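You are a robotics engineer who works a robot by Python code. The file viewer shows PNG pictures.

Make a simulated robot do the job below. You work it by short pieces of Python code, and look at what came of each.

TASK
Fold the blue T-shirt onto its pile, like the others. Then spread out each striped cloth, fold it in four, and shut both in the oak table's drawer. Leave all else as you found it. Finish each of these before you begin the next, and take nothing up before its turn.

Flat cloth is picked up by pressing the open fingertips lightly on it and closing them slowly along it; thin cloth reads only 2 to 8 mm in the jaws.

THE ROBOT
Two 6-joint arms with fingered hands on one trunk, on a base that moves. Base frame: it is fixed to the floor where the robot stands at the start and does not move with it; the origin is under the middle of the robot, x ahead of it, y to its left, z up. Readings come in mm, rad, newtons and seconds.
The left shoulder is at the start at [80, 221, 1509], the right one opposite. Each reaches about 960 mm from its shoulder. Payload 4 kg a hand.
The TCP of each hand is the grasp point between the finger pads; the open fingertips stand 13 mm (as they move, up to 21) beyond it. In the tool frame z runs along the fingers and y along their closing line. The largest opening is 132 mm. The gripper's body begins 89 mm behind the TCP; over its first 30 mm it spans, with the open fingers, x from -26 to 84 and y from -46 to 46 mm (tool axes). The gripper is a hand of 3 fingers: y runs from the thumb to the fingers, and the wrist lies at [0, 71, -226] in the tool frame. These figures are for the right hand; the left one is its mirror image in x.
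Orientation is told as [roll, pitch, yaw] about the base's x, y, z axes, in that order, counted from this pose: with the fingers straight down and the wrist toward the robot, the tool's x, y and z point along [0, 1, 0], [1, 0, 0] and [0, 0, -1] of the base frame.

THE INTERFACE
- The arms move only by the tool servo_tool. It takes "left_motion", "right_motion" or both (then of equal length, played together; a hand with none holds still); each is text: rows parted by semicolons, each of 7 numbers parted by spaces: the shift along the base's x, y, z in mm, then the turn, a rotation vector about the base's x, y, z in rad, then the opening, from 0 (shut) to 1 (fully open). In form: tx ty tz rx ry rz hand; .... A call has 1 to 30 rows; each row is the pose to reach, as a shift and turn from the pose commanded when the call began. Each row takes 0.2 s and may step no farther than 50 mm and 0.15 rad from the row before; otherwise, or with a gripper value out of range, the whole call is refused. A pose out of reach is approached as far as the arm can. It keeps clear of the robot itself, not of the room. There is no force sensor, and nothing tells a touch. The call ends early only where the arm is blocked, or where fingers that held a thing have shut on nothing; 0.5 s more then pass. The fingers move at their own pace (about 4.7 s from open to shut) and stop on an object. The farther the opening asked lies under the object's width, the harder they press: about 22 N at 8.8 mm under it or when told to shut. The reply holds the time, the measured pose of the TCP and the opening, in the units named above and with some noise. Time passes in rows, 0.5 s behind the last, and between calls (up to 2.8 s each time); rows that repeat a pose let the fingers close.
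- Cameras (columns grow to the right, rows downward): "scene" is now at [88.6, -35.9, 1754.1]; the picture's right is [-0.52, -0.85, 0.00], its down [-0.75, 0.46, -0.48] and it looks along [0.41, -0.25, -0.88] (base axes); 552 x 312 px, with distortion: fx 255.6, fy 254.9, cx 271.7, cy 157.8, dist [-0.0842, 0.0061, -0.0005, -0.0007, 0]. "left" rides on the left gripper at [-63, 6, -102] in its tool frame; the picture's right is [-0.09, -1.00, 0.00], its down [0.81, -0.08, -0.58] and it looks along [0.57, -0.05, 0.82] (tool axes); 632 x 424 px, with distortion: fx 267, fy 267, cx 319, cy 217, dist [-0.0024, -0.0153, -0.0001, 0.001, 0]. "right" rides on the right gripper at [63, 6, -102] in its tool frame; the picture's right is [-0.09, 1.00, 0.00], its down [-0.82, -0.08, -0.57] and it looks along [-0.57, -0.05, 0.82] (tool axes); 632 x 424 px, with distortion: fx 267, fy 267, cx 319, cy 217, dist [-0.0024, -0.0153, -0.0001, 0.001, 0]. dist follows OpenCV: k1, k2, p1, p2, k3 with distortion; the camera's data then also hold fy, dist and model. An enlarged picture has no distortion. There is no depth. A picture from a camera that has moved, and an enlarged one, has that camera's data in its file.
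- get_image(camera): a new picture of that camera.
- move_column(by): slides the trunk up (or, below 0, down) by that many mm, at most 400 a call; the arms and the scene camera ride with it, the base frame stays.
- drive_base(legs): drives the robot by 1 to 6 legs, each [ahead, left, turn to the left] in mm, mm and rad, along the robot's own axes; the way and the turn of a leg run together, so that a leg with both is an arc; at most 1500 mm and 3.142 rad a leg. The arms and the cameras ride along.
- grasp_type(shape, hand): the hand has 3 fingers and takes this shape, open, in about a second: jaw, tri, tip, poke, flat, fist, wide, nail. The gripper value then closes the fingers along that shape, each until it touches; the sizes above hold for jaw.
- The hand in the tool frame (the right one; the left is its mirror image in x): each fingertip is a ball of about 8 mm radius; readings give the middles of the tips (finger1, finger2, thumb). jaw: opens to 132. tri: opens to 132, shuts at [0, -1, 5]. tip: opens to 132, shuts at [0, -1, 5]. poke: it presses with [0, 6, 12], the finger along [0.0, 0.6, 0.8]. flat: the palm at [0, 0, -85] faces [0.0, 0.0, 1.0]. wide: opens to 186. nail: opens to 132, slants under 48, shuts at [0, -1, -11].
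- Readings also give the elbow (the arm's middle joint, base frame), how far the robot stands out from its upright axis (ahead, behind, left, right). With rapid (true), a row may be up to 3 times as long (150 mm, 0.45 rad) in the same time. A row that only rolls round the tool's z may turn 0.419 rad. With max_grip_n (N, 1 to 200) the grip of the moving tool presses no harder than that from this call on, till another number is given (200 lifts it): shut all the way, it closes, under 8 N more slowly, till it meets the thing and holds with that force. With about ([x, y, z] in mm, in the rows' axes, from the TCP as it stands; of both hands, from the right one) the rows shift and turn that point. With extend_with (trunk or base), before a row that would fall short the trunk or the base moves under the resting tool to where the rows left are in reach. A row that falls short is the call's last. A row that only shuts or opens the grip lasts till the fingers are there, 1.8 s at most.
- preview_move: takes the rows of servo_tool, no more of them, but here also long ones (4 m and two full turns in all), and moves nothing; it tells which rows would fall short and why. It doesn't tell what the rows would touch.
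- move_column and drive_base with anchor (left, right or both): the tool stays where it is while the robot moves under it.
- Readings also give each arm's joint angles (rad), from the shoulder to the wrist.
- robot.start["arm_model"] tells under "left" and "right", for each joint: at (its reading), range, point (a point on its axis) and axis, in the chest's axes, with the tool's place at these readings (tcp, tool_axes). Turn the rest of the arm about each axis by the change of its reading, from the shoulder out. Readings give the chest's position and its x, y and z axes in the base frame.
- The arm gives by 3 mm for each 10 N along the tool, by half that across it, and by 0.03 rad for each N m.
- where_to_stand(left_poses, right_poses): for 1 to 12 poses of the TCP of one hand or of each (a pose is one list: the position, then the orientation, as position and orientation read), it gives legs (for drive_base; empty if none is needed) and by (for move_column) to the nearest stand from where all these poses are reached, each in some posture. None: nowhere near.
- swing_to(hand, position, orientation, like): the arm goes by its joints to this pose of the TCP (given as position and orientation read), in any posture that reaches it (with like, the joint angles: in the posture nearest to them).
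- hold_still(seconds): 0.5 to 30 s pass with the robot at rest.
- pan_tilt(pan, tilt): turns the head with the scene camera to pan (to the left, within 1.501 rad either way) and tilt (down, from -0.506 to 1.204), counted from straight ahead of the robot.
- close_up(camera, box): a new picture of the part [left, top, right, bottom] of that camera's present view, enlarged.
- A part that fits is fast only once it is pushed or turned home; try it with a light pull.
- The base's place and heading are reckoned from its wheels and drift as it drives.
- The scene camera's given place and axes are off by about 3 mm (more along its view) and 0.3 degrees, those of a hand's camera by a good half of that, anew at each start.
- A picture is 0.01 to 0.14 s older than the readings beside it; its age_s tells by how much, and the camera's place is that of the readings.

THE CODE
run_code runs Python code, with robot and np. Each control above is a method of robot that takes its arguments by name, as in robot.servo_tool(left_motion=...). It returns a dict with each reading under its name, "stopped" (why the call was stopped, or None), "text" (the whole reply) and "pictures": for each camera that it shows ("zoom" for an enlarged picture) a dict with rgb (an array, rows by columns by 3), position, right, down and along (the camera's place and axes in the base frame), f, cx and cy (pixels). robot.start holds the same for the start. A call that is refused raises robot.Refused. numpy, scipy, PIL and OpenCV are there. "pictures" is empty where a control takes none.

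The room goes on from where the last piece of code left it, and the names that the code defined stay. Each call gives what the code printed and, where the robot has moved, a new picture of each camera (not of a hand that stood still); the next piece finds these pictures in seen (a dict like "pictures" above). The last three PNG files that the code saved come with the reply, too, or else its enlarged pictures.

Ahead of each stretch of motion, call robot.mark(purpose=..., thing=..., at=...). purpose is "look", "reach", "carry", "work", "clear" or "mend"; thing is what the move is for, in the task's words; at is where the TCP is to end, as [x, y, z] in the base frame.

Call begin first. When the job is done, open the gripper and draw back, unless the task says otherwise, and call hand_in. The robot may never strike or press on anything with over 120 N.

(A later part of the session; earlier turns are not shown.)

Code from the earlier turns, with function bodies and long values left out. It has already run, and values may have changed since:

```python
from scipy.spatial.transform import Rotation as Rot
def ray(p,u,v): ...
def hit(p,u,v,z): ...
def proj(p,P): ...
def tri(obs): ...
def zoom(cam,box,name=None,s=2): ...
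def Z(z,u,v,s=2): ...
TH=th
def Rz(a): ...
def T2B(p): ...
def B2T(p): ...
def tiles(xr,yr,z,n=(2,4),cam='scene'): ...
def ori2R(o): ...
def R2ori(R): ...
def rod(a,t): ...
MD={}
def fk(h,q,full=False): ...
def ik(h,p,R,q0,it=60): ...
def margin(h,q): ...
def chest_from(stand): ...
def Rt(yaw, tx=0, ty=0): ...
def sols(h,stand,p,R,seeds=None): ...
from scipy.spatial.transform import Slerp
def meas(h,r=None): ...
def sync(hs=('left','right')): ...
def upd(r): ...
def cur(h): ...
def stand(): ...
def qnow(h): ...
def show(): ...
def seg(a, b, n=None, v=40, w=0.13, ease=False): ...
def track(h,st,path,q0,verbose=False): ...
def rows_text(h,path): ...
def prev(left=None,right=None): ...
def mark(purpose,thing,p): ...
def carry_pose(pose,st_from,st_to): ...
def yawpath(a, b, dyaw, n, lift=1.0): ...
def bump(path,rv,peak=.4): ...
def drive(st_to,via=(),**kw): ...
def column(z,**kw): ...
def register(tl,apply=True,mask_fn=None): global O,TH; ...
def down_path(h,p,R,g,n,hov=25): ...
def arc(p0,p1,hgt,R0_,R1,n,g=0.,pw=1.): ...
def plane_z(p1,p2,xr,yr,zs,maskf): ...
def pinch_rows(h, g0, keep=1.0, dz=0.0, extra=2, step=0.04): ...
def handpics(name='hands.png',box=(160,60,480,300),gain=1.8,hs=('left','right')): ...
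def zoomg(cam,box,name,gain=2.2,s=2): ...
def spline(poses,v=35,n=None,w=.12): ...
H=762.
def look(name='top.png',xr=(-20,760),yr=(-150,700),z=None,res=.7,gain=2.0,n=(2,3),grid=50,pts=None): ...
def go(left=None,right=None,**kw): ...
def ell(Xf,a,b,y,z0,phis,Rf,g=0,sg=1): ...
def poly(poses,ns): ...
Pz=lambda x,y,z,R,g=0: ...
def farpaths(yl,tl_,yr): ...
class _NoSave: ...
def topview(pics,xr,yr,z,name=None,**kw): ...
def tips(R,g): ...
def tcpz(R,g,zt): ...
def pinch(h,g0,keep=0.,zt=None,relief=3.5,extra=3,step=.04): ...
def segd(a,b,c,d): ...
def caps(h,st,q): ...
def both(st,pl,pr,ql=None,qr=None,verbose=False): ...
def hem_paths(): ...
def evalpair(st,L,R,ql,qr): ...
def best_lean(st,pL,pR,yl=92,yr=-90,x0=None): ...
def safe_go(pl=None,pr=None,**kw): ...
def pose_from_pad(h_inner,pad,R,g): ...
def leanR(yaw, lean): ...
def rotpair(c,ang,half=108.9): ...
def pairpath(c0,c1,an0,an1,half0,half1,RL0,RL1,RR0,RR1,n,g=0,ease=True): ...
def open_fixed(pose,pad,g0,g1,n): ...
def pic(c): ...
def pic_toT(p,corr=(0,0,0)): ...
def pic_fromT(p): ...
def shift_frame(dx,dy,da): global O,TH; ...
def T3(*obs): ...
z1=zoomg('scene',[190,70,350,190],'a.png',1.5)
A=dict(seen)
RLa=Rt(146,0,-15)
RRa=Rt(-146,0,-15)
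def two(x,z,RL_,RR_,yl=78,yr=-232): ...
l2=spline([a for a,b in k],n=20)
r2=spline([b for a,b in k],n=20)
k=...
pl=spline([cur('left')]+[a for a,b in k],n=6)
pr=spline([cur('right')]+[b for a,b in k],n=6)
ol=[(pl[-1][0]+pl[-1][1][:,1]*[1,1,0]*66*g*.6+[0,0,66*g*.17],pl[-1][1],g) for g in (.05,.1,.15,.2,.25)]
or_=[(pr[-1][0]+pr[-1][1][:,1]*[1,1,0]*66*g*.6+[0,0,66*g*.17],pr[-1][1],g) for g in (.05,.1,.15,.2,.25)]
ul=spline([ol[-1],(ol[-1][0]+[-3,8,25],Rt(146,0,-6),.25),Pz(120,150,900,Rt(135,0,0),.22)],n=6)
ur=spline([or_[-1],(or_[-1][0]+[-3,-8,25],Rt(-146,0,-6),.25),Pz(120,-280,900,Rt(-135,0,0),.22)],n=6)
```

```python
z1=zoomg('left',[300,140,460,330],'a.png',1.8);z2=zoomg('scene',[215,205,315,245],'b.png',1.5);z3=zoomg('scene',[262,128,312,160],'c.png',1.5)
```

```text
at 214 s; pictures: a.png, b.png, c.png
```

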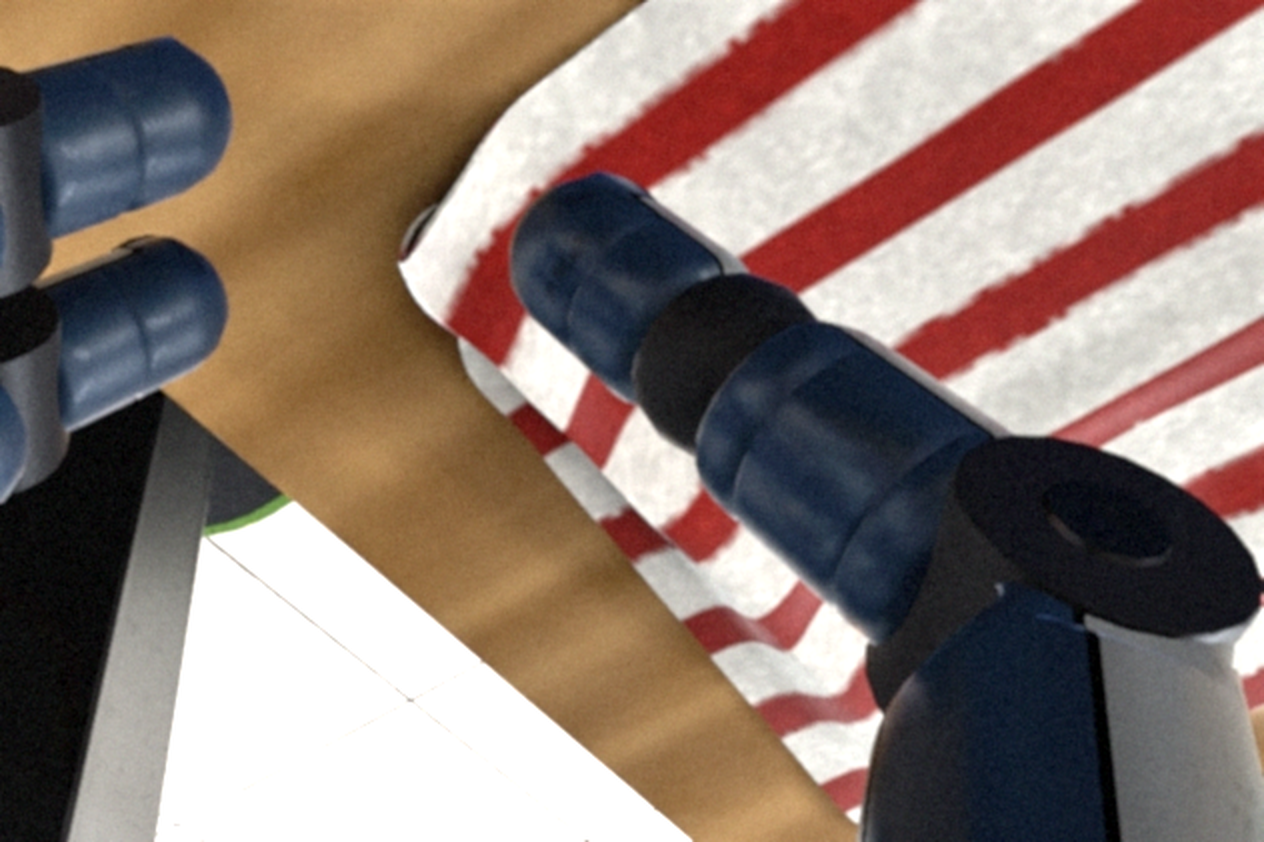

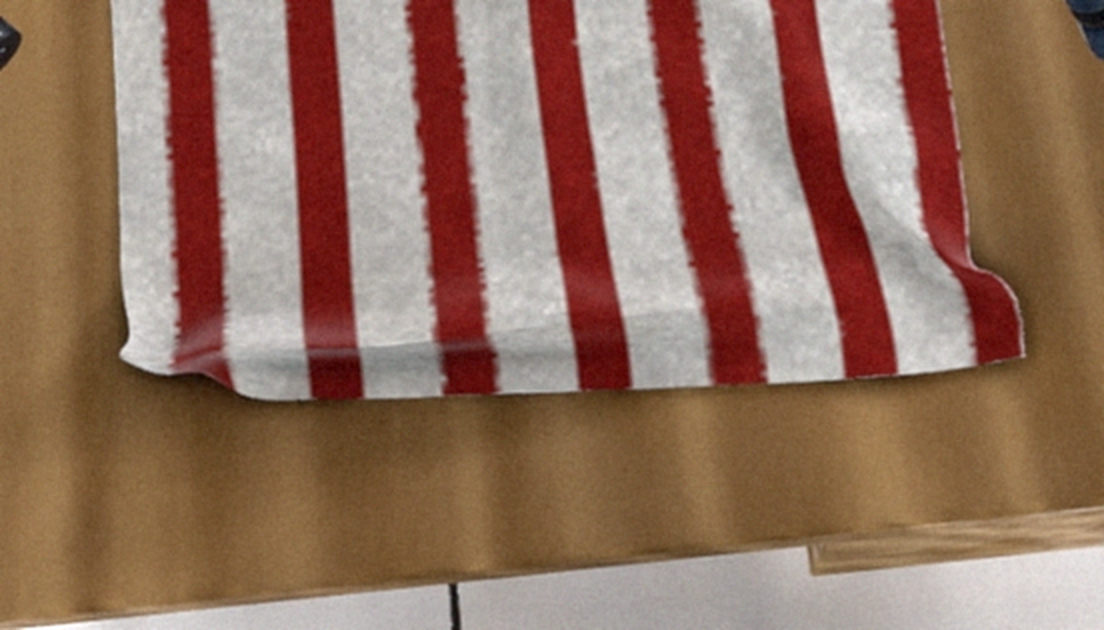

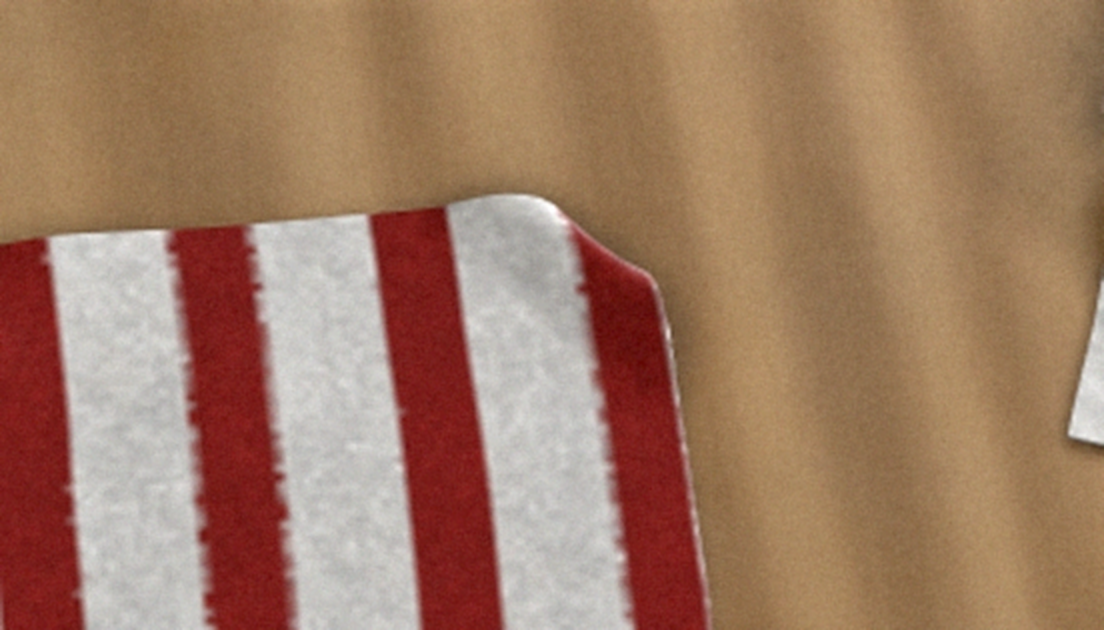

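```python
show()
import inspect
look(xr=(-60,760),yr=(-680,400))
```

```text
left meas [119.  149.5 900.6] cmd [120. 150. 900.] z [ 0.  0. -1.] yaw 135 w 28.5 q [ 0.15 -0.38  1.79  0.64 -1.04  1.97] tips [[-11.9, 23.1, 6.5], [12.3, 22.7, 5.6], [0.5, -24.1, 4.1]]
right meas [ 118.9 -280.2  900.9] cmd [ 120. -280.  900.] z [-0.  0. -1.] yaw -135 w 29.2 q [ 0.24 -0.38  1.78  0.66 -1.1   1.91] tips [[12.0, 23.3, 6.1], [-11.7, 22.9, 4.8], [-0.1, -24.7, 4.6]]
stand [-233.42  -58.16    0.   1582.4 ] t 213.6
<lambda> (x, y, z, R, g=0)
at 214 s; pictures: top.png
```

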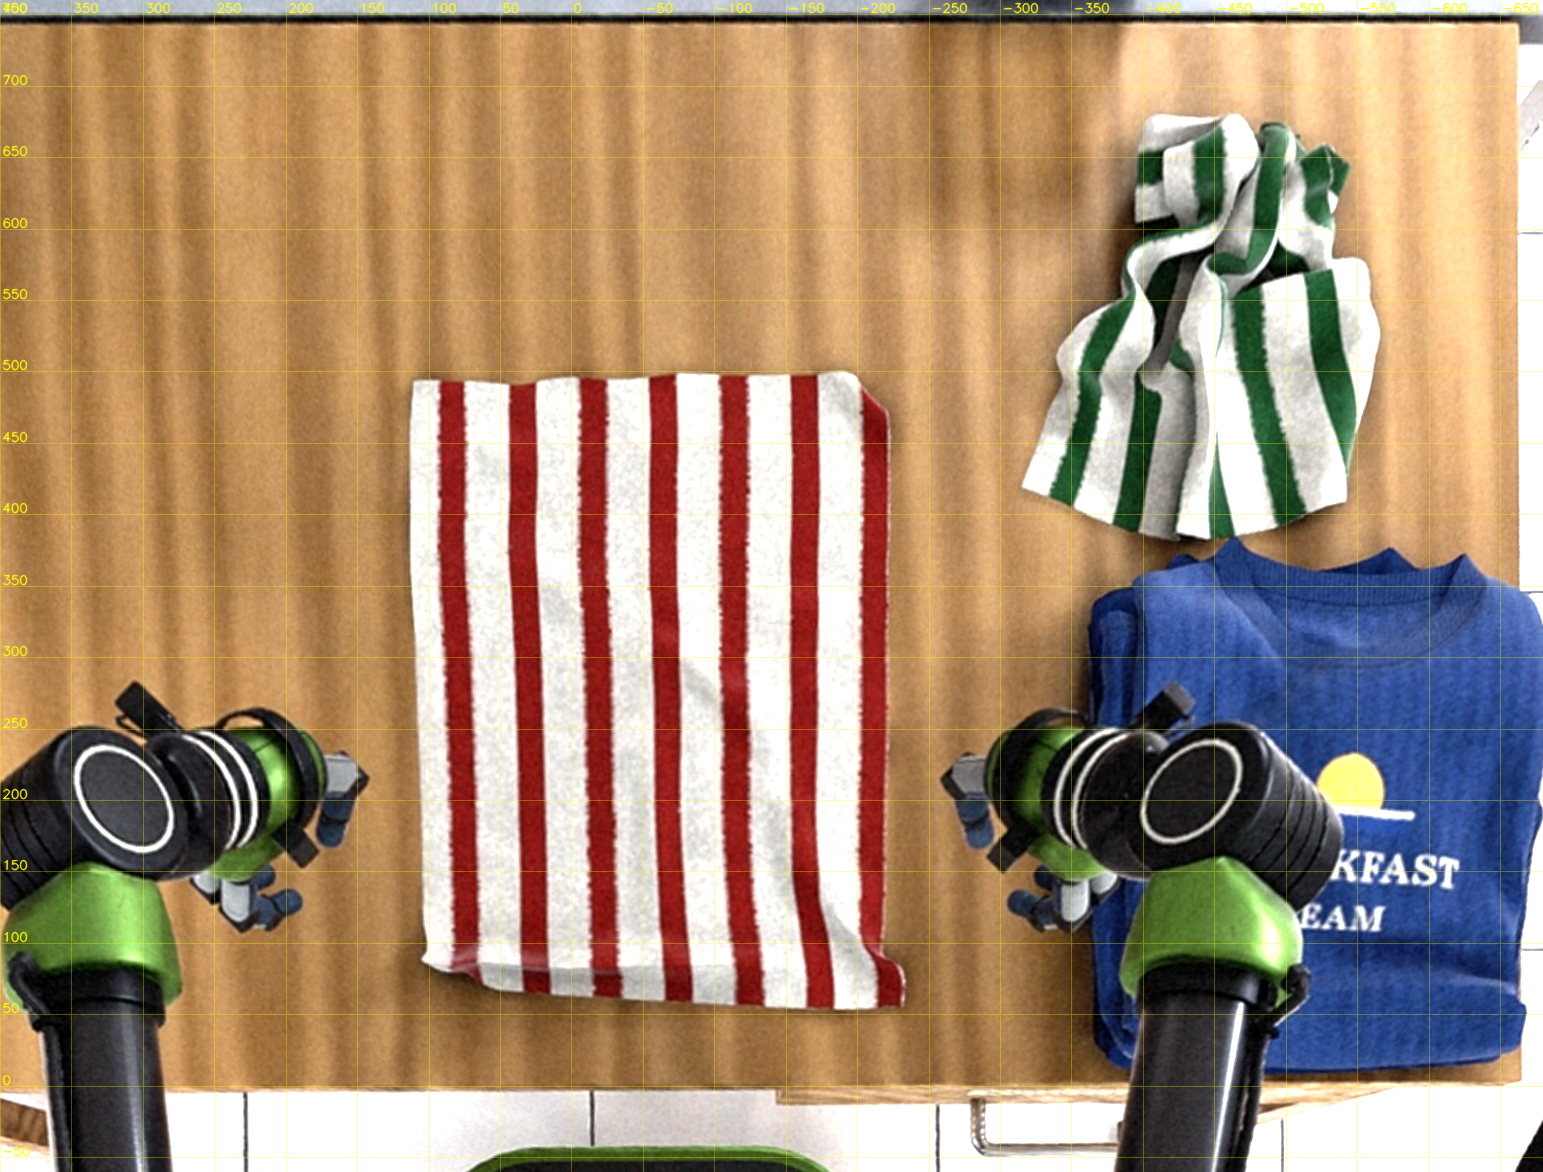

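```python
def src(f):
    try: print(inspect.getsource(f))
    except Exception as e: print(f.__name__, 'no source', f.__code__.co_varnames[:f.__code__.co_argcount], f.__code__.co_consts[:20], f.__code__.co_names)
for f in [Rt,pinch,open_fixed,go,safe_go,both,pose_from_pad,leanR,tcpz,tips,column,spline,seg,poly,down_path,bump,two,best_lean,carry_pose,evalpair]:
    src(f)
for g in [0,0.1,0.2,0.3,0.45]:
    print(g, np.round(tips(Rt(0),g),1).tolist())
print(np.round(Rt(90),2), np.round(Rt(135),2), np.round(Rt(180,0,-30),2))
z=zoomg('scene',(190,130,340,215),'a.png',gain=1.6)
```

```text
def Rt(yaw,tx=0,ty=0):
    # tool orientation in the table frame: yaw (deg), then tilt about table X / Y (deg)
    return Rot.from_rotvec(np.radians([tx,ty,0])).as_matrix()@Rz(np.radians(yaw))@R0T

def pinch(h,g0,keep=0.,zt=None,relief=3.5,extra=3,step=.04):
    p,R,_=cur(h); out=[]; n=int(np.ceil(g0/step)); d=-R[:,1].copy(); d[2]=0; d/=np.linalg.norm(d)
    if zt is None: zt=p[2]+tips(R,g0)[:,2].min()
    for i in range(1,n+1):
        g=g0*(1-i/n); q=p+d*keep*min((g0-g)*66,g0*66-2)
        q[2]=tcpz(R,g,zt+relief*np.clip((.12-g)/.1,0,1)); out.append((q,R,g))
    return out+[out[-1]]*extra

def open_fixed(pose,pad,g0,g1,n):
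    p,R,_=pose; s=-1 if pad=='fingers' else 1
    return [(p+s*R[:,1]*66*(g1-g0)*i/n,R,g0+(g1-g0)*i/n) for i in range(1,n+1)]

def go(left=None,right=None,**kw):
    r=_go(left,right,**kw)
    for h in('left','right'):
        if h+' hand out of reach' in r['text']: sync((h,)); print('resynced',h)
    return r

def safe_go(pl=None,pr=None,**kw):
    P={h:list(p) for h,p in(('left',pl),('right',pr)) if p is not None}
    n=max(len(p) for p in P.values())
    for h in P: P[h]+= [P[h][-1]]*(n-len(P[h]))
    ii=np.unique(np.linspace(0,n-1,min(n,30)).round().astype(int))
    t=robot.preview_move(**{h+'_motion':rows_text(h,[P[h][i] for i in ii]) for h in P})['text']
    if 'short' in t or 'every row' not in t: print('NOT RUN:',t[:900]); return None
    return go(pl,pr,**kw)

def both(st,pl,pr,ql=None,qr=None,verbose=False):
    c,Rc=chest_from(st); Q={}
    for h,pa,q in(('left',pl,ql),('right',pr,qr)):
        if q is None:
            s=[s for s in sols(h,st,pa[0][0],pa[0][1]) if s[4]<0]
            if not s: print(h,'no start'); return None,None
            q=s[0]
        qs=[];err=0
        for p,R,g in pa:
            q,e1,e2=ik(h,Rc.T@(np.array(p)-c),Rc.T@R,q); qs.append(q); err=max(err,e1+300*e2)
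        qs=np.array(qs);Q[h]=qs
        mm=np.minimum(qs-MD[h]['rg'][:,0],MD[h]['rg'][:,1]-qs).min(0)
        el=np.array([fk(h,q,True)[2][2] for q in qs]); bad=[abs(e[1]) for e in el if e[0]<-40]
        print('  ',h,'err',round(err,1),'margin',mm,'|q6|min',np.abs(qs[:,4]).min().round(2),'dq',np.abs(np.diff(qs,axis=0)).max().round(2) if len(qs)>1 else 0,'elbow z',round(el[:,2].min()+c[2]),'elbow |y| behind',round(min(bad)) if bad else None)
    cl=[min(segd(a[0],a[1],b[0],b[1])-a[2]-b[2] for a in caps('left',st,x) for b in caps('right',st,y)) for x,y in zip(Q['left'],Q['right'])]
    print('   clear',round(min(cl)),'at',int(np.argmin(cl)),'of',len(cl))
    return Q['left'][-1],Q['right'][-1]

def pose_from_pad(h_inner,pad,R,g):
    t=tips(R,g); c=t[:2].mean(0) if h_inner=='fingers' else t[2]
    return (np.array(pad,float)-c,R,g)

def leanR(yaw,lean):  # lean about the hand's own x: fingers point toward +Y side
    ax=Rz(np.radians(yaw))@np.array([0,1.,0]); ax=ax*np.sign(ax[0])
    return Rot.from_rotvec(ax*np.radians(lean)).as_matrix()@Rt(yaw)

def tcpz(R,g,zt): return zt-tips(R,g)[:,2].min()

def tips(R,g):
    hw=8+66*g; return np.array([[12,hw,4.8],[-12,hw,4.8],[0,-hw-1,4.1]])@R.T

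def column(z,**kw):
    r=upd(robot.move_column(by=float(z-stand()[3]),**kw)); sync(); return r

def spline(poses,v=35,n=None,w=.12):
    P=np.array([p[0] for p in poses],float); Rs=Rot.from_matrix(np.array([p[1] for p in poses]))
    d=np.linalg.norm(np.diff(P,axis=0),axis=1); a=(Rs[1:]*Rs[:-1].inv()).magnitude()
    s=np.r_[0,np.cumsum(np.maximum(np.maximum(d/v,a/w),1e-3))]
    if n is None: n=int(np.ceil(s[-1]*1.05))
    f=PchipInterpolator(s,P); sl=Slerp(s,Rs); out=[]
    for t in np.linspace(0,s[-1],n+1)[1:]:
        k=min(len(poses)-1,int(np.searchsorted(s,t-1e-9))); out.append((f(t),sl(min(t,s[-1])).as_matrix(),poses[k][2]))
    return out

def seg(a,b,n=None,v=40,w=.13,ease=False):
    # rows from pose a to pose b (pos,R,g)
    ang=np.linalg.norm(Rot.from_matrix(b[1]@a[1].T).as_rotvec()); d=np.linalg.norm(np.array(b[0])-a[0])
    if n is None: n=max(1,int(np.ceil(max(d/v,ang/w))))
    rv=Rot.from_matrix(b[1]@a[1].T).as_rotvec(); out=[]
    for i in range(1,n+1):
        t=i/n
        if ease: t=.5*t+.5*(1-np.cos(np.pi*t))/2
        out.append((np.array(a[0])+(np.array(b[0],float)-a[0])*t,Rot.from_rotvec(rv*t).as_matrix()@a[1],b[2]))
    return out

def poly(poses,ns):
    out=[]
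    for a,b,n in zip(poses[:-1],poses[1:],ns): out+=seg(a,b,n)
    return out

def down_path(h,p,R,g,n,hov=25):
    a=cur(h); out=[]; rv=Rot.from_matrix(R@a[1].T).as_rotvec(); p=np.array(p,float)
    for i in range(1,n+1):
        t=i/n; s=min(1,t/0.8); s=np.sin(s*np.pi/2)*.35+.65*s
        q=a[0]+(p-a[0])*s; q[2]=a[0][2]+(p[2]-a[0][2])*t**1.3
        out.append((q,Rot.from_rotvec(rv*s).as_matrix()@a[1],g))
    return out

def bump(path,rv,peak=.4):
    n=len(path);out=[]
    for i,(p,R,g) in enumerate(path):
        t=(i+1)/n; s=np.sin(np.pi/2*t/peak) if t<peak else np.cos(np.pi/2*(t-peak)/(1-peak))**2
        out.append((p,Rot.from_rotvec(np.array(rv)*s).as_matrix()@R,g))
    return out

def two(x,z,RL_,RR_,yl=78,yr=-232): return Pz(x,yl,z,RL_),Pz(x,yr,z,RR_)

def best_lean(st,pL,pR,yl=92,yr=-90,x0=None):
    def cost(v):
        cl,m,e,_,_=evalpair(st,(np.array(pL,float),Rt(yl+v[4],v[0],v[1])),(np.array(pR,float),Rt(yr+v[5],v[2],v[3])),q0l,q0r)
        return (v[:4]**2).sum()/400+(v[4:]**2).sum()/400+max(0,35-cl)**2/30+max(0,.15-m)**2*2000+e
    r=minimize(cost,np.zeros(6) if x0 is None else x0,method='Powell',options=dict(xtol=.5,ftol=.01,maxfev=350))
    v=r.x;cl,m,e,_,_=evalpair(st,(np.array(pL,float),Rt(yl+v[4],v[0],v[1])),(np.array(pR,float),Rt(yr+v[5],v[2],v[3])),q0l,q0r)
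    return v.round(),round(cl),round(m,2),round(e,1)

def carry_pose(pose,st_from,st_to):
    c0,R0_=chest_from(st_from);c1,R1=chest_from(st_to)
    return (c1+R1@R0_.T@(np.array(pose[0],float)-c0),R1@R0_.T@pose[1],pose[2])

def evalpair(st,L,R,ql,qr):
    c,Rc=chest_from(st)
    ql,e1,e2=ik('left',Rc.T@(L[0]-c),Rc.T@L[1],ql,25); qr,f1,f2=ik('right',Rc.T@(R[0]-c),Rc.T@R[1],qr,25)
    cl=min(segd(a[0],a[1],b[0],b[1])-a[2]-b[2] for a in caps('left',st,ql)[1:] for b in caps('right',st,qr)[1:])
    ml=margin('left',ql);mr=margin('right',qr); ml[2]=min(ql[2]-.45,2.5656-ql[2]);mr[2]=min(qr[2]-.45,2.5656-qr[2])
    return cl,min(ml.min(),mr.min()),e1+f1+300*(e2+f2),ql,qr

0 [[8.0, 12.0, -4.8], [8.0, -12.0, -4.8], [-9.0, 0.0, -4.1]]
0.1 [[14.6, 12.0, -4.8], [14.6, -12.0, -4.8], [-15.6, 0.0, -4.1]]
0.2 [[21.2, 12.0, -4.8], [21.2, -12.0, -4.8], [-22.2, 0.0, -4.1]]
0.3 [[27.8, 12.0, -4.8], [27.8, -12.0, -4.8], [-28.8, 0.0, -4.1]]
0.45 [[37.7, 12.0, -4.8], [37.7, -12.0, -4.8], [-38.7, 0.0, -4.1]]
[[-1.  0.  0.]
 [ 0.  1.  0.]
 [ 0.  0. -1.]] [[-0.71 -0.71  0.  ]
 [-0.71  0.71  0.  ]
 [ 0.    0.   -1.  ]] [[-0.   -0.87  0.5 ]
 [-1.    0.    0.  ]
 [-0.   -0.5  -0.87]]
at 214 s; pictures: a.png
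```

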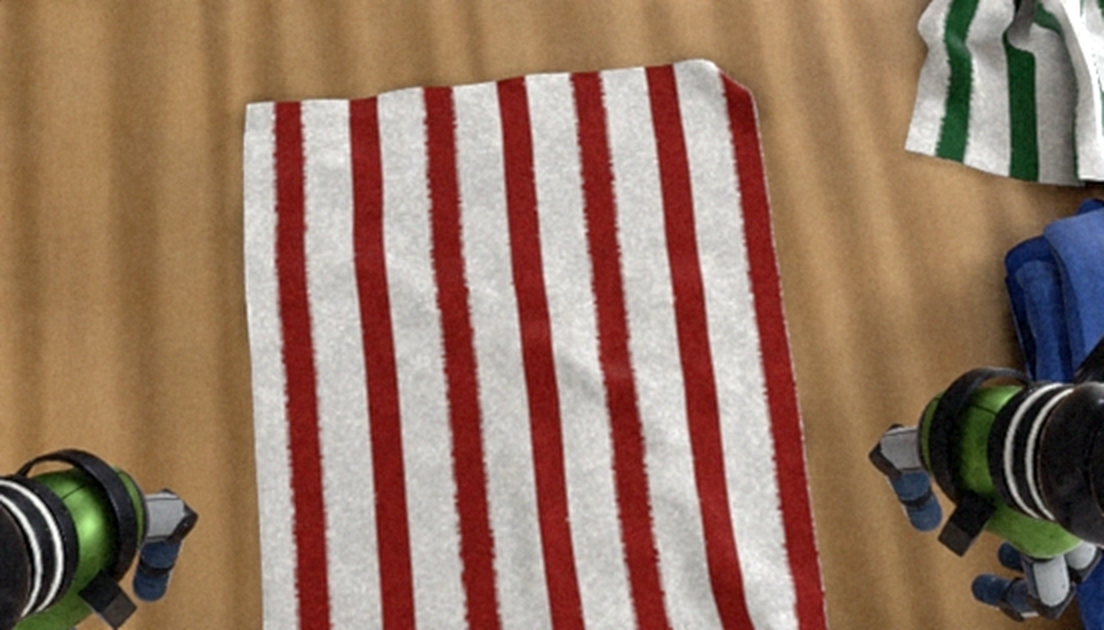

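```python
s0=stand()
def foldpath(x,R0_,R1_,y0=71,yend=-150,h1=15,c=-146):
    ya=(y0+c)/2; ha=y0-ya
    P=[Pz(x,y0,776,R0_),Pz(x,ya,776+ha,None),Pz(x,yend,776+h1,R1_)]
    Rm=Slerp([0,1],Rot.from_matrix([R0_,R1_]))(.45).as_matrix(); P[1]=(P[1][0],Rm,0)
    return [P[0]]+poly(P,[5,5])
for zc in (1400,1440,1480):
    st=(s0[0],s0[1],0,zc)
    for (a,b) in [((90,0,0),(-90,0,0)),((90,0,-10),(-90,0,0)),((90,0,-10),(-90,0,8))]:
        print(zc,a,b)
        pl=foldpath(465,Rt(*a),Rt(a[0],40,a[2]),yend=-175); pr=foldpath(112,Rt(*b),Rt(b[0],25,b[2]),yend=-175)
        both(st,pl,pr)
```

```text
1400 (90, 0, 0) (-90, 0, 0)
left no start
1400 (90, 0, -10) (-90, 0, 0)
   left err 111.8 margin [1.23 1.27 0.42 2.11 0.66 0.84] |q6|min 1.1 dq 0.24 elbow z 1120 elbow |y| behind None
   right err 0.0 margin [1.06 0.85 0.48 1.75 0.28 0.74] |q6|min 1.12 dq 0.14 elbow z 1024 elbow |y| behind None
   clear 55 at 3 of 11
1400 (90, 0, -10) (-90, 0, 8)
   left err 111.8 margin [1.23 1.27 0.42 2.11 0.66 0.84] |q6|min 1.1 dq 0.24 elbow z 1120 elbow |y| behind None
   right err 0.0 margin [1.12 0.93 0.55 1.75 0.21 0.74] |q6|min 1.22 dq 0.13 elbow z 1024 elbow |y| behind None
   clear 47 at 3 of 11
1440 (90, 0, 0) (-90, 0, 0)
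left no start
1440 (90, 0, -10) (-90, 0, 0)
left no start
1440 (90, 0, -10) (-90, 0, 8)
left no start
1480 (90, 0, 0) (-90, 0, 0)
left no start
1480 (90, 0, -10) (-90, 0, 0)
left no start
1480 (90, 0, -10) (-90, 0, 8)
left no start
at 214 s; pictures: none, as the robot has not moved
```

```python
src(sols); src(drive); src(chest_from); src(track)
def chk(st,pl,pr,ql=None,qr=None):
    c,Rc=chest_from(st); Q={}; res={}
    for h,pa,q in(('left',pl,ql),('right',pr,qr)):
        if q is None: q=qnow(h)
        q,_,_=ik(h,Rc.T@(np.array(pa[0][0])-c),Rc.T@pa[0][1],q)
        qs=[];err=0
        for p,R,g in pa:
            q,e1,e2=ik(h,Rc.T@(np.array(p)-c),Rc.T@R,q); qs.append(q); err=max(err,e1+300*e2)
        qs=np.array(qs);Q[h]=qs
        mm=np.minimum(qs-MD[h]['rg'][:,0],MD[h]['rg'][:,1]-qs).min(0)
        res[h]=(round(err,1),round(mm.min(),2),int(mm.argmin()),round(np.abs(qs[:,4]).min(),2),round(qs[:,2].min(),2))
    cl=[min(segd(a[0],a[1],b[0],b[1])-a[2]-b[2] for a in caps('left',st,x) for b in caps('right',st,y)) for x,y in zip(Q['left'],Q['right'])]
    return res['left'],res['right'],round(min(cl))
import time;t0=time.time()
for st in [(-150,-58,0,1400),(-150,-130,0,1400),(-200,-58,np.radians(-25),1400),(-170,-20,np.radians(-25),1420),(-170,-58,np.radians(-20),1420),(-130,-100,np.radians(-10),1420)]:
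    pl=foldpath(465,Rt(90,0,-10),Rt(90,35,-10),yend=-175)[::2]; pr=foldpath(112,Rt(-90),Rt(-90,25,0),yend=-175)[::2]
    print(np.round(st,2),chk(st,pl,pr))
print(time.time()-t0)
```

```text
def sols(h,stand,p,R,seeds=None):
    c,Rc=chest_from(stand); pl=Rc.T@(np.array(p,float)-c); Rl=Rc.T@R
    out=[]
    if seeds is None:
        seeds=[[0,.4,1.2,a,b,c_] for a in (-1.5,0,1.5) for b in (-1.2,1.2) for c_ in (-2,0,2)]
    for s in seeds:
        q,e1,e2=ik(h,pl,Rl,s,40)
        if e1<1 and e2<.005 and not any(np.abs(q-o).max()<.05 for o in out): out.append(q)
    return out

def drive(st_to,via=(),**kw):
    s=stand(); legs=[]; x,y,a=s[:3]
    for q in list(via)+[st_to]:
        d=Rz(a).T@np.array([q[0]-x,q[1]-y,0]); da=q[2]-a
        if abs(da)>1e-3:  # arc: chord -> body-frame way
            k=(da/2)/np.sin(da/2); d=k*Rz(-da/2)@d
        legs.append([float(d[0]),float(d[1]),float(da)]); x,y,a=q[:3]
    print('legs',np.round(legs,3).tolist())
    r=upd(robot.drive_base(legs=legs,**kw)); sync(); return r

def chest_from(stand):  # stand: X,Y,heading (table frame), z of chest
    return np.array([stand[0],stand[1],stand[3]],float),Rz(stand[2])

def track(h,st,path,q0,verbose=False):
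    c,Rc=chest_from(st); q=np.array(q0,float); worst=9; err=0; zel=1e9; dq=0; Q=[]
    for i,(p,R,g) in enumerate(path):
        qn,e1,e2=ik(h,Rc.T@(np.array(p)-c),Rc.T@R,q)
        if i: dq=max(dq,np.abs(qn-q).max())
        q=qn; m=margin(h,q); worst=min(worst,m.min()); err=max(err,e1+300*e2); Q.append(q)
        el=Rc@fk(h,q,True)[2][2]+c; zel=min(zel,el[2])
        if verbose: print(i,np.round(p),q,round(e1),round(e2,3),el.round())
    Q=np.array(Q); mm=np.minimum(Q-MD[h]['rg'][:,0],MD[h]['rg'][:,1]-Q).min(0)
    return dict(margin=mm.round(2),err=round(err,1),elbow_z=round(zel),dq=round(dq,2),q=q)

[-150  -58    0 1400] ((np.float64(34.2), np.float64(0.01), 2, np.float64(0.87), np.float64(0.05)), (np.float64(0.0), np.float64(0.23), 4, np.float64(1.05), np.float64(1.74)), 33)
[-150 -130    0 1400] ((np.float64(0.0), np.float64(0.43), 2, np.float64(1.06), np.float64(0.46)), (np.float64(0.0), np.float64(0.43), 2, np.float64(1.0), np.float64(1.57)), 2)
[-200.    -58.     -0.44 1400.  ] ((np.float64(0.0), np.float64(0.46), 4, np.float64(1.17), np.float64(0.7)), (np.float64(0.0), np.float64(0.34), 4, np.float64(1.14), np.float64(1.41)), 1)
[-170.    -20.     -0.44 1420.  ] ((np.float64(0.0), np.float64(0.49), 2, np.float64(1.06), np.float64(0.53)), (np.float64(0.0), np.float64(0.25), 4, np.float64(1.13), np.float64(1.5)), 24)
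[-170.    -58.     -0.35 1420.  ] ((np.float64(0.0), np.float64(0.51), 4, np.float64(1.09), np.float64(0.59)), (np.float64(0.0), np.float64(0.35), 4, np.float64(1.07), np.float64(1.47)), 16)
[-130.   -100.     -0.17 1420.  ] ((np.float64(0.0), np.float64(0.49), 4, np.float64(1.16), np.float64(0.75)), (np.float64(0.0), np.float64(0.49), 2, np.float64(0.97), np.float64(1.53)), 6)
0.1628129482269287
at 214 s; pictures: none, as the robot has not moved
```

```python
out=[]
pl=foldpath(465,Rt(90,0,-5),Rt(90,40,-5),yend=-175)[::2]; pr=foldpath(112,Rt(-90),Rt(-90,25,0),yend=-175)[::2]
# fold 2 (far -> near)
p2l=[Pz(470,-85,776,Rt(90,0,5)),Pz(280,-85,965,Rt(90,0,-20)),Pz(100,-85,795,Rt(90,0,-45))]
p2r=[Pz(470,-195,776,Rt(-90,0,5)),Pz(280,-195,965,Rt(-90,0,-20)),Pz(100,-195,795,Rt(-90,0,-45))]
for X in (-230,-190,-150):
  for Y in (-60,-20,20,60):
    for hd in (-15,-25,-35):
      for zc in (1400,1440):
        st=(X,Y,np.radians(hd),zc); a=chk(st,pl,pr)
        if a[0][0]<1 and a[1][0]<1 and a[2]>15:
            b=chk(st,p2l,p2r)
            print((X,Y,hd,zc),[tuple(map(float,x)) if type(x)==tuple else x for x in a],'|',[tuple(map(float,x)) if type(x)==tuple else x for x in b])
```

```text
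(-150, -60, -25, 1440) [(0.0, 0.42, 2.0, 1.1, 0.45), (0.0, 0.38, 4.0, 1.01, 1.39), 21] | [(323.2, 0.0, 5.0, 1.19, 1.05), (106.7, 0.41, 4.0, 0.6, 0.55), -30]
(-150, -20, -25, 1400) [(0.0, 0.4, 4.0, 1.18, 0.47), (0.0, 0.21, 4.0, 1.17, 1.62), 18] | [(243.3, 0.0, 5.0, 1.14, 1.16), (79.1, 0.26, 4.0, 0.94, 0.59), -30]
(-150, -20, -35, 1440) [(0.0, 0.46, 4.0, 1.19, 0.64), (0.0, 0.27, 4.0, 1.1, 1.4), 21] | [(332.2, 0.0, 5.0, 1.27, 1.16), (146.2, 0.36, 4.0, 0.93, 0.59), -30]
(-150, 20, -35, 1400) [(0.0, 0.4, 4.0, 1.26, 0.64), (0.0, 0.12, 4.0, 1.25, 1.58), 21] | [(256.8, 0.0, 5.0, 1.23, 1.26), (1571.4, 0.0, 1.0, 1.07, 0.03), 44]
at 214 s; pictures: none, as the robot has not moved
```

```python
from scipy.optimize import minimize
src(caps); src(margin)
ql0,qr0=qnow('left'),qnow('right')
def keycost(st,keys,ql,qr,verbose=False):
    c=0
    for L,R in keys:
        cl,m,e,ql,qr=evalpair(st,L,R,ql,qr)
        c+=max(0,30-cl)**2/30+max(0,.2-m)**2*2000+e
        if verbose: print('  cl',round(cl),'m',round(m,2),'e',round(e,1),ql.round(2),qr.round(2))
    return c
def keysB(v):
    a=v[4:]
    k1=[(Pz(465,71,776,Rt(90+a[0],0,a[1])),Pz(112,71,776,Rt(-90+a[2],0,a[3]))),
        (Pz(465,-38,885,Rt(90+a[0],15+a[4],a[1])),Pz(112,-38,885,Rt(-90+a[2],15+a[5],a[3]))),
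        (Pz(465,-175,790,Rt(90,38+a[6],a[1])),Pz(112,-175,790,Rt(-90,25,0)))]
    k2=[(Pz(470,-82,776,Rt(90,0,a[7])),Pz(470,-195,776,Rt(-90,0,a[7]))),(Pz(280,-82,965,Rt(90,-8,-20)),Pz(280,-195,965,Rt(-90,8,-20))),(Pz(100,-82,795,Rt(90,-8,-40)),Pz(100,-195,795,Rt(-90,8,-40)))]
    return k1,k2
def cost(v,verbose=False):
    st=(v[0]*10,v[1]*10,np.radians(v[2]),v[3]*10); k1,k2=keysB(v)
    return keycost(st,k1,ql0,qr0,verbose)+keycost(st,k2,ql0,qr0,verbose)+(v[4:]**2).sum()/100+max(0,v[0]+10)**2+max(0,138-v[3])**2
t0=time.time()
r=minimize(cost,np.r_[-15,-13,0,142,np.zeros(8)],method='Powell',options=dict(xtol=.3,ftol=.005,maxfev=1500))
print(r.x.round(1),r.fun,time.time()-t0); cost(r.x,True)
```

```text
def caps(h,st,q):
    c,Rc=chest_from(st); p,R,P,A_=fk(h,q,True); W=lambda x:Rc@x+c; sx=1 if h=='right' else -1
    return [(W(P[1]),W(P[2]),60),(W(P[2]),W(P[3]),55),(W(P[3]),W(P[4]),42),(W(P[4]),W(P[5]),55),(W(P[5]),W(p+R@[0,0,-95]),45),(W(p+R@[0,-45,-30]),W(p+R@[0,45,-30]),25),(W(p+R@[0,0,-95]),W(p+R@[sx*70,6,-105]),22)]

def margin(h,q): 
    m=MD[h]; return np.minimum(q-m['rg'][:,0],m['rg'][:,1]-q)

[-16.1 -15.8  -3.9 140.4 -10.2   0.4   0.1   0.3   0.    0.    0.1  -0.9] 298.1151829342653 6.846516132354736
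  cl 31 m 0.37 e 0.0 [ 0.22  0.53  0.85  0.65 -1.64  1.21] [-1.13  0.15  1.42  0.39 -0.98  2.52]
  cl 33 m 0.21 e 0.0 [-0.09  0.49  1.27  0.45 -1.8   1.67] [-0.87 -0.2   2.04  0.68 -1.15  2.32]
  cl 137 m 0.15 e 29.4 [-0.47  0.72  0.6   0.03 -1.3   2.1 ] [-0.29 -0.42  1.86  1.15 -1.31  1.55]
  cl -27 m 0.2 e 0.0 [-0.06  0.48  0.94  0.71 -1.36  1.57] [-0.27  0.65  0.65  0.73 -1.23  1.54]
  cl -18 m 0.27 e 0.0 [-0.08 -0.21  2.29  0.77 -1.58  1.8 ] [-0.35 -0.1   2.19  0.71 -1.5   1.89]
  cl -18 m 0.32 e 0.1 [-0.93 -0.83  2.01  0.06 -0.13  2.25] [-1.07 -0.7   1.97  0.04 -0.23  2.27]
at 214 s; pictures: none, as the robot has not moved
```

```python
def keysA(a,role,dirn):
    # role: which hand is far ; dirn -1: left edge -> right, +1: right edge -> left
    y0,ym,y1=(71,-38,-170) if dirn<0 else (-182,-73,60)
    xs={'left':255,'right':90} if role=='left' else {'left':90,'right':255}
    t=-dirn
    return [(Pz(xs['left'],y0,776,Rt(90+a[0],0,a[1])),Pz(xs['right'],y0,776,Rt(-90+a[2],0,a[3]))),
        (Pz(xs['left'],ym,885,Rt(90+a[0],t*15+a[4],a[1]+a[7])),Pz(xs['right'],ym,885,Rt(-90+a[2],t*15+a[5],a[3]+a[8]))),
        (Pz(xs['left'],y1,795,Rt(90+a[0],t*35+a[6],a[1]+a[7])),Pz(xs['right'],y1,795,Rt(-90+a[2],t*30+a[9],a[3]+a[8])))]
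for role in('left','right'):
  for dirn in(-1,1):
    def cost(v,verbose=False):
        st=(s0[0],s0[1],0,v[0]*10)
        return keycost(st,keysA(v[1:],role,dirn),ql0,qr0,verbose)+(v[1:]**2).sum()/100+max(0,138-v[0])**2+max(0,v[0]-158)**2
    r=minimize(cost,np.r_[148,np.zeros(10)],method='Powell',options=dict(xtol=.3,ftol=.005,maxfev=900))
    print(role,dirn,r.x.round(1),round(r.fun,1)); cost(r.x,True)
```

```text
left -1 [146.7   2.7  -0.7   0.1  -4.4   0.8  -0.    0.   -0.3  -2.7   0.4] 24.9
  cl 35 m 0.64 e 0.0 [-0.05  0.1   1.3   0.71 -1.36  1.53] [-0.88 -0.03  1.44  0.5  -0.87  2.21]
  cl 40 m 0.51 e 0.0 [-0.45  0.18  1.55  0.36 -1.5   2.07] [-0.48 -0.36  1.98  0.86 -1.14  1.82]
  cl 30 m 0.15 e 20.0 [-0.79  0.62  0.6   0.03 -1.12  2.38] [ 0.29 -0.31  1.55  1.18 -1.66  1.06]
left 1 [150.1   0.4   0.2   0.1  -0.7  -0.    0.1  -0.3   0.2   0.2   8.8] 0.8
  cl 30 m 0.2 e 0.0 [-0.59  0.47  0.65  0.78 -0.85  1.72] [-0.1  -0.3   1.59  0.73 -1.28  1.46]
  cl 30 m 0.62 e 0.0 [-0.26  0.13  1.41  0.95 -1.34  1.7 ] [-0.67 -0.19  1.85  0.34 -1.39  2.23]
  cl 30 m 0.21 e 0.0 [ 0.2   0.32  0.66  1.25 -1.59  0.97] [-0.97  0.17  1.19  0.2  -1.09  2.47]
right -1 [149.9  -1.6  -0.4  -0.3   0.5  -0.2   0.3 -14.5   0.7   0.7   2. ] 2.2
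  cl 30 m 0.2 e 0.0 [-0.09 -0.3   1.6   0.72 -1.32  1.44] [-0.59  0.47  0.65  0.79 -0.86  1.73]
  cl 30 m 0.58 e 0.0 [-0.66 -0.18  1.86  0.36 -1.42  2.2 ] [-0.26  0.14  1.4   0.96 -1.35  1.71]
  cl 29 m 0.32 e 0.0 [-0.95  0.16  1.21  0.24 -1.12  2.42] [ 0.17  0.28  0.77  1.21 -1.57  1.05]
right 1 [147.7   0.4  -1.8   1.    0.    0.   -0.   -0.9  -1.4  -0.   -0. ] 25.3
  cl 32 m 0.62 e 0.0 [-0.86 -0.01  1.39  0.54 -0.88  2.18] [-0.06  0.13  1.23  0.71 -1.38  1.47]
  cl 35 m 0.49 e 0.0 [-0.44 -0.33  1.94  0.89 -1.2   1.84] [-0.44  0.2   1.49  0.4  -1.51  2.01]
  cl 30 m 0.14 e 18.0 [ 0.35 -0.24  1.41  1.22 -1.76  1.05] [-0.76  0.62  0.59  0.15 -1.1   2.26]
at 214 s; pictures: none, as the robot has not moved
```

```python
def fold1(xl,xr,yl,yr,c=130,h1=30,t0=0,t1=-50,n=(6,6),z0=778):
    out=[]
    for x,y,yaw,dx in((xl,yl,90,0),(xr,yr,-90,xl-xr)):
        cc=c+dx; xa=(x+cc)/2; ha=x-xa
        P=[Pz(x,y,z0,Rt(yaw,0,t0)),Pz(xa,y,z0+ha,Rt(yaw,0,t0+(t1-t0)*.6)),Pz(cc+h1,y,z0+h1,Rt(yaw,0,t1))]
        out.append(poly(P,n))
    return out
for zc in (1360,1390,1420):
    st=(s0[0],s0[1],0,zc)
    for t1 in(-45,-55,-65):
        pl,pr=fold1(477,474,72.6,-183.6,t1=t1)
        pl=[cur('left'),Pz(300,110,870,Rt(110)),Pz(477,84,776,Rt(90))]+pl+[Pz(90,72,795,Rt(90,0,t1))]; pr=[cur('right'),Pz(300,-230,870,Rt(-110)),Pz(474,-195,776,Rt(-90))]+pr+[Pz(90,-184,795,Rt(-90,0,t1))]
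        print(zc,t1); both(st,pl,pr,qnow('left'),qnow('right'))
```

```text
1360 -45
   left err 795.9 margin [1.49 0.55 0.11 2.04 0.29 0.  ] |q6|min 0.91 dq 4.3 elbow z 983 elbow |y| behind 289
   right err 791.7 margin [1.48 0.54 0.02 2.05 0.3  0.  ] |q6|min 0.9 dq 4.26 elbow z 984 elbow |y| behind 289
   clear -27 at 15 of 16
1360 -55
   left err 869.5 margin [1.41 0.44 0.   1.99 0.32 0.  ] |q6|min 0.66 dq 4.3 elbow z 983 elbow |y| behind 257
   right err 773.3 margin [1.38 0.43 0.02 2.1  0.32 0.  ] |q6|min 0.63 dq 4.26 elbow z 984 elbow |y| behind 255
   clear -27 at 12 of 16
1360 -65
   left err 1881.6 margin [1.49 0.   0.   0.7  0.   0.  ] |q6|min 0.96 dq 4.3 elbow z 994 elbow |y| behind None
   right err 854.6 margin [1.54 0.4  0.02 2.1  0.32 0.  ] |q6|min 0.61 dq 4.26 elbow z 984 elbow |y| behind 251
   clear -27 at 3 of 16
1390 -45
   left err 771.3 margin [1.52 0.57 0.05 2.1  0.35 0.  ] |q6|min 0.88 dq 4.27 elbow z 1013 elbow |y| behind 281
   right err 760.5 margin [1.51 0.56 0.1  2.09 0.36 0.  ] |q6|min 0.86 dq 4.27 elbow z 1014 elbow |y| behind 281
   clear -27 at 15 of 16
1390 -55
   left err 790.7 margin [1.52 0.49 0.1  2.08 0.39 0.  ] |q6|min 0.71 dq 4.27 elbow z 1014 elbow |y| behind 251
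   right err 789.5 margin [1.49 0.48 0.1  2.06 0.38 0.  ] |q6|min 0.68 dq 4.27 elbow z 1014 elbow |y| behind 250
   clear -27 at 12 of 16
1390 -65
   left err 935.2 margin [1.65 0.48 0.1  1.95 0.39 0.  ] |q6|min 0.8 dq 4.27 elbow z 1013 elbow |y| behind 243
   right err 931.1 margin [1.64 0.48 0.   1.96 0.38 0.  ] |q6|min 0.78 dq 4.27 elbow z 1014 elbow |y| behind 244
   clear -26 at 11 of 16
1420 -45
   left err 848.7 margin [1.56 0.59 0.03 1.98 0.42 0.  ] |q6|min 0.86 dq 4.23 elbow z 1043 elbow |y| behind 272
   right err 843.4 margin [1.55 0.59 0.02 1.98 0.43 0.  ] |q6|min 0.84 dq 4.23 elbow z 1044 elbow |y| behind 272
   clear -27 at 12 of 16
1420 -55
   left err 837.4 margin [1.61 0.53 0.03 2.1  0.46 0.  ] |q6|min 0.75 dq 4.17 elbow z 1044 elbow |y| behind 245
   right err 831.6 margin [1.59 0.53 0.02 2.08 0.45 0.  ] |q6|min 0.73 dq 4.14 elbow z 1044 elbow |y| behind 271
   clear -27 at 11 of 16
1420 -65
   left err 980.0 margin [1.67 0.54 0.03 1.86 0.46 0.  ] |q6|min 0.84 dq 4.23 elbow z 1043 elbow |y| behind 221
   right err 977.7 margin [1.64 0.53 0.   1.86 0.45 0.  ] |q6|min 0.83 dq 4.23 elbow z 1044 elbow |y| behind 222
   clear -27 at 10 of 16
at 214 s; pictures: none, as the robot has not moved
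```

```python
print(MD['left']['rg'].round(2).tolist())
for X,zc,t0 in [(-233,1300,0),(-233,1340,0),(-233,1340,-6),(-233,1380,-8),(-190,1340,0),(-190,1380,0),(-170,1400,0)]:
    st=(X,s0[1],0,zc)
    for t1 in(-50,-65):
        pl,pr=fold1(477,474,72.6,-183.6,t0=t0,t1=t1)
        pl=seg(cur('left'),Pz(477,84,776,Rt(90,0,t0)),10)+pl+seg(pl[-1],Pz(90,72,795,Rt(90,0,t1)),3); pr=seg(cur('right'),Pz(474,-195,776,Rt(-90,0,t0)),10)+pr+seg(pr[-1],Pz(90,-184,795,Rt(-90,0,t1)),3)
        print(X,zc,t0,t1); both(st,pl,pr,qnow('left'),qnow('right'))
```

```text
[[-1.87, 1.87], [-1.15, 2.16], [0.03, 2.57], [-2.86, 2.86], [-2.01, 2.01], [-3.0, 3.0]]
-233 1300 0 -50
   left err 0.0 margin [1.58 0.3  0.15 2.   0.22 0.58] |q6|min 0.64 dq 0.45 elbow z 923 elbow |y| behind 235
   right err 0.0 margin [1.56 0.3  0.15 2.01 0.19 0.61] |q6|min 0.62 dq 0.43 elbow z 924 elbow |y| behind 233
   clear 116 at 24 of 25
-233 1300 0 -65
   left err 0.0 margin [1.39 0.26 0.15 1.38 0.22 0.58] |q6|min 0.25 dq 0.48 elbow z 923 elbow |y| behind 234
   right err 0.0 margin [1.35 0.27 0.15 1.38 0.19 0.61] |q6|min 0.22 dq 0.46 elbow z 924 elbow |y| behind 233
   clear 116 at 24 of 25
-233 1340 0 -50
   left err 0.0 margin [1.58 0.33 0.22 1.89 0.33 0.66] |q6|min 0.58 dq 0.63 elbow z 963 elbow |y| behind 235
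   right err 0.0 margin [1.56 0.33 0.23 1.9  0.31 0.69] |q6|min 0.56 dq 0.58 elbow z 964 elbow |y| behind 234
   clear 116 at 24 of 25
-233 1340 0 -65
   left err 0.0 margin [1.39 0.31 0.22 1.04 0.33 0.66] |q6|min 0.26 dq 0.66 elbow z 963 elbow |y| behind 235
   right err 0.0 margin [1.35 0.32 0.23 0.99 0.31 0.69] |q6|min 0.23 dq 0.61 elbow z 964 elbow |y| behind 234
   clear 116 at 24 of 25
-233 1340 -6 -50
   left err 0.0 margin [1.58 0.33 0.22 1.89 0.34 0.66] |q6|min 0.58 dq 0.42 elbow z 963 elbow |y| behind 236
   right err 0.0 margin [1.56 0.33 0.23 1.9  0.32 0.7 ] |q6|min 0.56 dq 0.41 elbow z 964 elbow |y| behind 235
   clear 116 at 24 of 25
-233 1340 -6 -65
   left err 0.0 margin [1.39 0.31 0.22 1.04 0.34 0.66] |q6|min 0.26 dq 0.45 elbow z 963 elbow |y| behind 236
   right err 0.0 margin [1.35 0.32 0.23 0.99 0.32 0.7 ] |q6|min 0.23 dq 0.43 elbow z 964 elbow |y| behind 235
   clear 116 at 24 of 25
-233 1380 -8 -50
   left err 0.0 margin [1.58 0.37 0.31 1.76 0.46 0.74] |q6|min 0.53 dq 0.52 elbow z 1003 elbow |y| behind 236
   right err 0.0 margin [1.56 0.38 0.31 1.76 0.43 0.78] |q6|min 0.51 dq 0.49 elbow z 1004 elbow |y| behind 235
   clear 116 at 24 of 25
-233 1380 -8 -65
   left err 0.0 margin [1.39 0.37 0.31 0.75 0.46 0.74] |q6|min 0.3 dq 0.54 elbow z 1003 elbow |y| behind 236
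   right err 0.0 margin [1.35 0.37 0.31 0.66 0.43 0.78] |q6|min 0.27 dq 0.52 elbow z 1004 elbow |y| behind 235
   clear 116 at 24 of 25
-190 1340 0 -50
   left err 0.0 margin [1.24 0.23 0.13 1.91 0.33 0.69] |q6|min 0.27 dq 0.38 elbow z 963 elbow |y| behind 236
   right err 0.0 margin [1.2  0.23 0.13 1.93 0.31 0.73] |q6|min 0.25 dq 0.4 elbow z 964 elbow |y| behind 235
   clear 116 at 24 of 25
-190 1340 0 -65
   left err 132.7 margin [0.42 0.16 0.13 1.17 0.05 0.69] |q6|min 0.29 dq 1.85 elbow z 963 elbow |y| behind 236
   right err 186.7 margin [0.   0.16 0.13 1.16 0.   0.73] |q6|min 0.26 dq 2.34 elbow z 964 elbow |y| behind 235
   clear -105 at 24 of 25
-190 1380 0 -50
   left err 0.0 margin [1.24 0.28 0.22 1.76 0.43 0.76] |q6|min 0.21 dq 0.46 elbow z 1003 elbow |y| behind 237
   right err 0.0 margin [1.2  0.28 0.23 1.78 0.42 0.81] |q6|min 0.18 dq 0.44 elbow z 1004 elbow |y| behind 236
   clear 116 at 24 of 25
-190 1380 0 -65
   left err 93.3 margin [0.32 0.23 0.22 0.9  0.04 0.76] |q6|min 0.32 dq 1.98 elbow z 1003 elbow |y| behind 236
   right err 277.6 margin [0.   0.23 0.23 0.85 0.   0.81] |q6|min 0.29 dq 2.34 elbow z 1004 elbow |y| behind 236
   clear -114 at 24 of 25
-170 1400 0 -50
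   left err 317.1 margin [0.   0.31 0.23 1.63 0.47 0.  ] |q6|min 0.24 dq 2.41 elbow z 1023 elbow |y| behind 200
   right err 0.0 margin [0.67 0.28 0.24 1.08 0.46 0.88] |q6|min 0.22 dq 0.66 elbow z 1024 elbow |y| behind 190
   clear 91 at 24 of 25
-170 1400 0 -65
   left err 241.3 margin [0.   0.25 0.23 0.86 0.   0.82] |q6|min 0.35 dq 2.27 elbow z 1024 elbow |y| behind 38
   right err 176.9 margin [0.   0.25 0.24 0.83 0.   0.88] |q6|min 0.33 dq 2.31 elbow z 1024 elbow |y| behind 26
   clear -112 at 23 of 25
at 214 s; pictures: none, as the robot has not moved
```

```python
RL,RR=Rt(90,0,-4),Rt(-90,0,-4)
mark('reach','red striped cloth',(477,84,776))
r=column(1335,anchor='both'); print(r['stopped']); show()
pl=down_path('left',(477,84,800),RL,.2,11); pr=down_path('right',(474,-195,800),RR,.2,11)
both(stand(),pl,pr,qnow('left'),qnow('right'))
r=safe_go(pl,pr); show()
handpics()
```

```text
None
left meas [120.  149.5 901.2] cmd [120.  149.5 901.2] z [ 0.01  0.   -1.  ] yaw 135 w 28.5 q [ 0.15 -0.31  2.48  0.55 -1.68  2.4 ] tips [[-11.9, 23.1, 6.5], [12.3, 22.7, 5.6], [0.5, -24.1, 4.1]]
right meas [ 119.8 -279.7  901.4] cmd [ 119.8 -279.7  901.4] z [-0.  0. -1.] yaw -135 w 29.2 q [ 0.23 -0.31  2.47  0.58 -1.72  2.35] tips [[12.0, 23.3, 6.1], [-11.7, 22.9, 4.8], [-0.1, -24.7, 4.6]]
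stand [-232.66  -58.19    0.   1336.5 ] t 217.6
   left err 0.0 margin [1.77 0.98 0.23 2.16 0.29 0.65] |q6|min 1.46 dq 0.22 elbow z 960 elbow |y| behind None
   right err 0.0 margin [1.7  0.99 0.23 2.16 0.27 0.68] |q6|min 1.47 dq 0.21 elbow z 961 elbow |y| behind None
   clear 139 at 8 of 11
left meas [477.1  84.7 799.3] cmd [477.  84. 800.] z [ 0.06 -0.   -1.  ] yaw 90 w 25.2 q [-0.02  0.71  0.83  0.7  -1.48  1.52] tips [[-12.0, 20.6, 4.7], [11.3, 21.1, 5.3], [-0.3, -22.1, 4.1]]
right meas [ 473.2 -195.2  799.5] cmd [ 474. -195.  800.] z [ 0.07  0.   -1.  ] yaw -90 w 27.0 q [-0.02  0.68  0.88  0.7  -1.49  1.53] tips [[11.5, 21.1, 5.3], [-11.6, 20.6, 5.2], [0.4, -21.7, 4.3]]
stand [-228.83  -58.11    0.   1336.6 ] t 221.3
at 221 s; pictures: scene, right, left, hands.png
```

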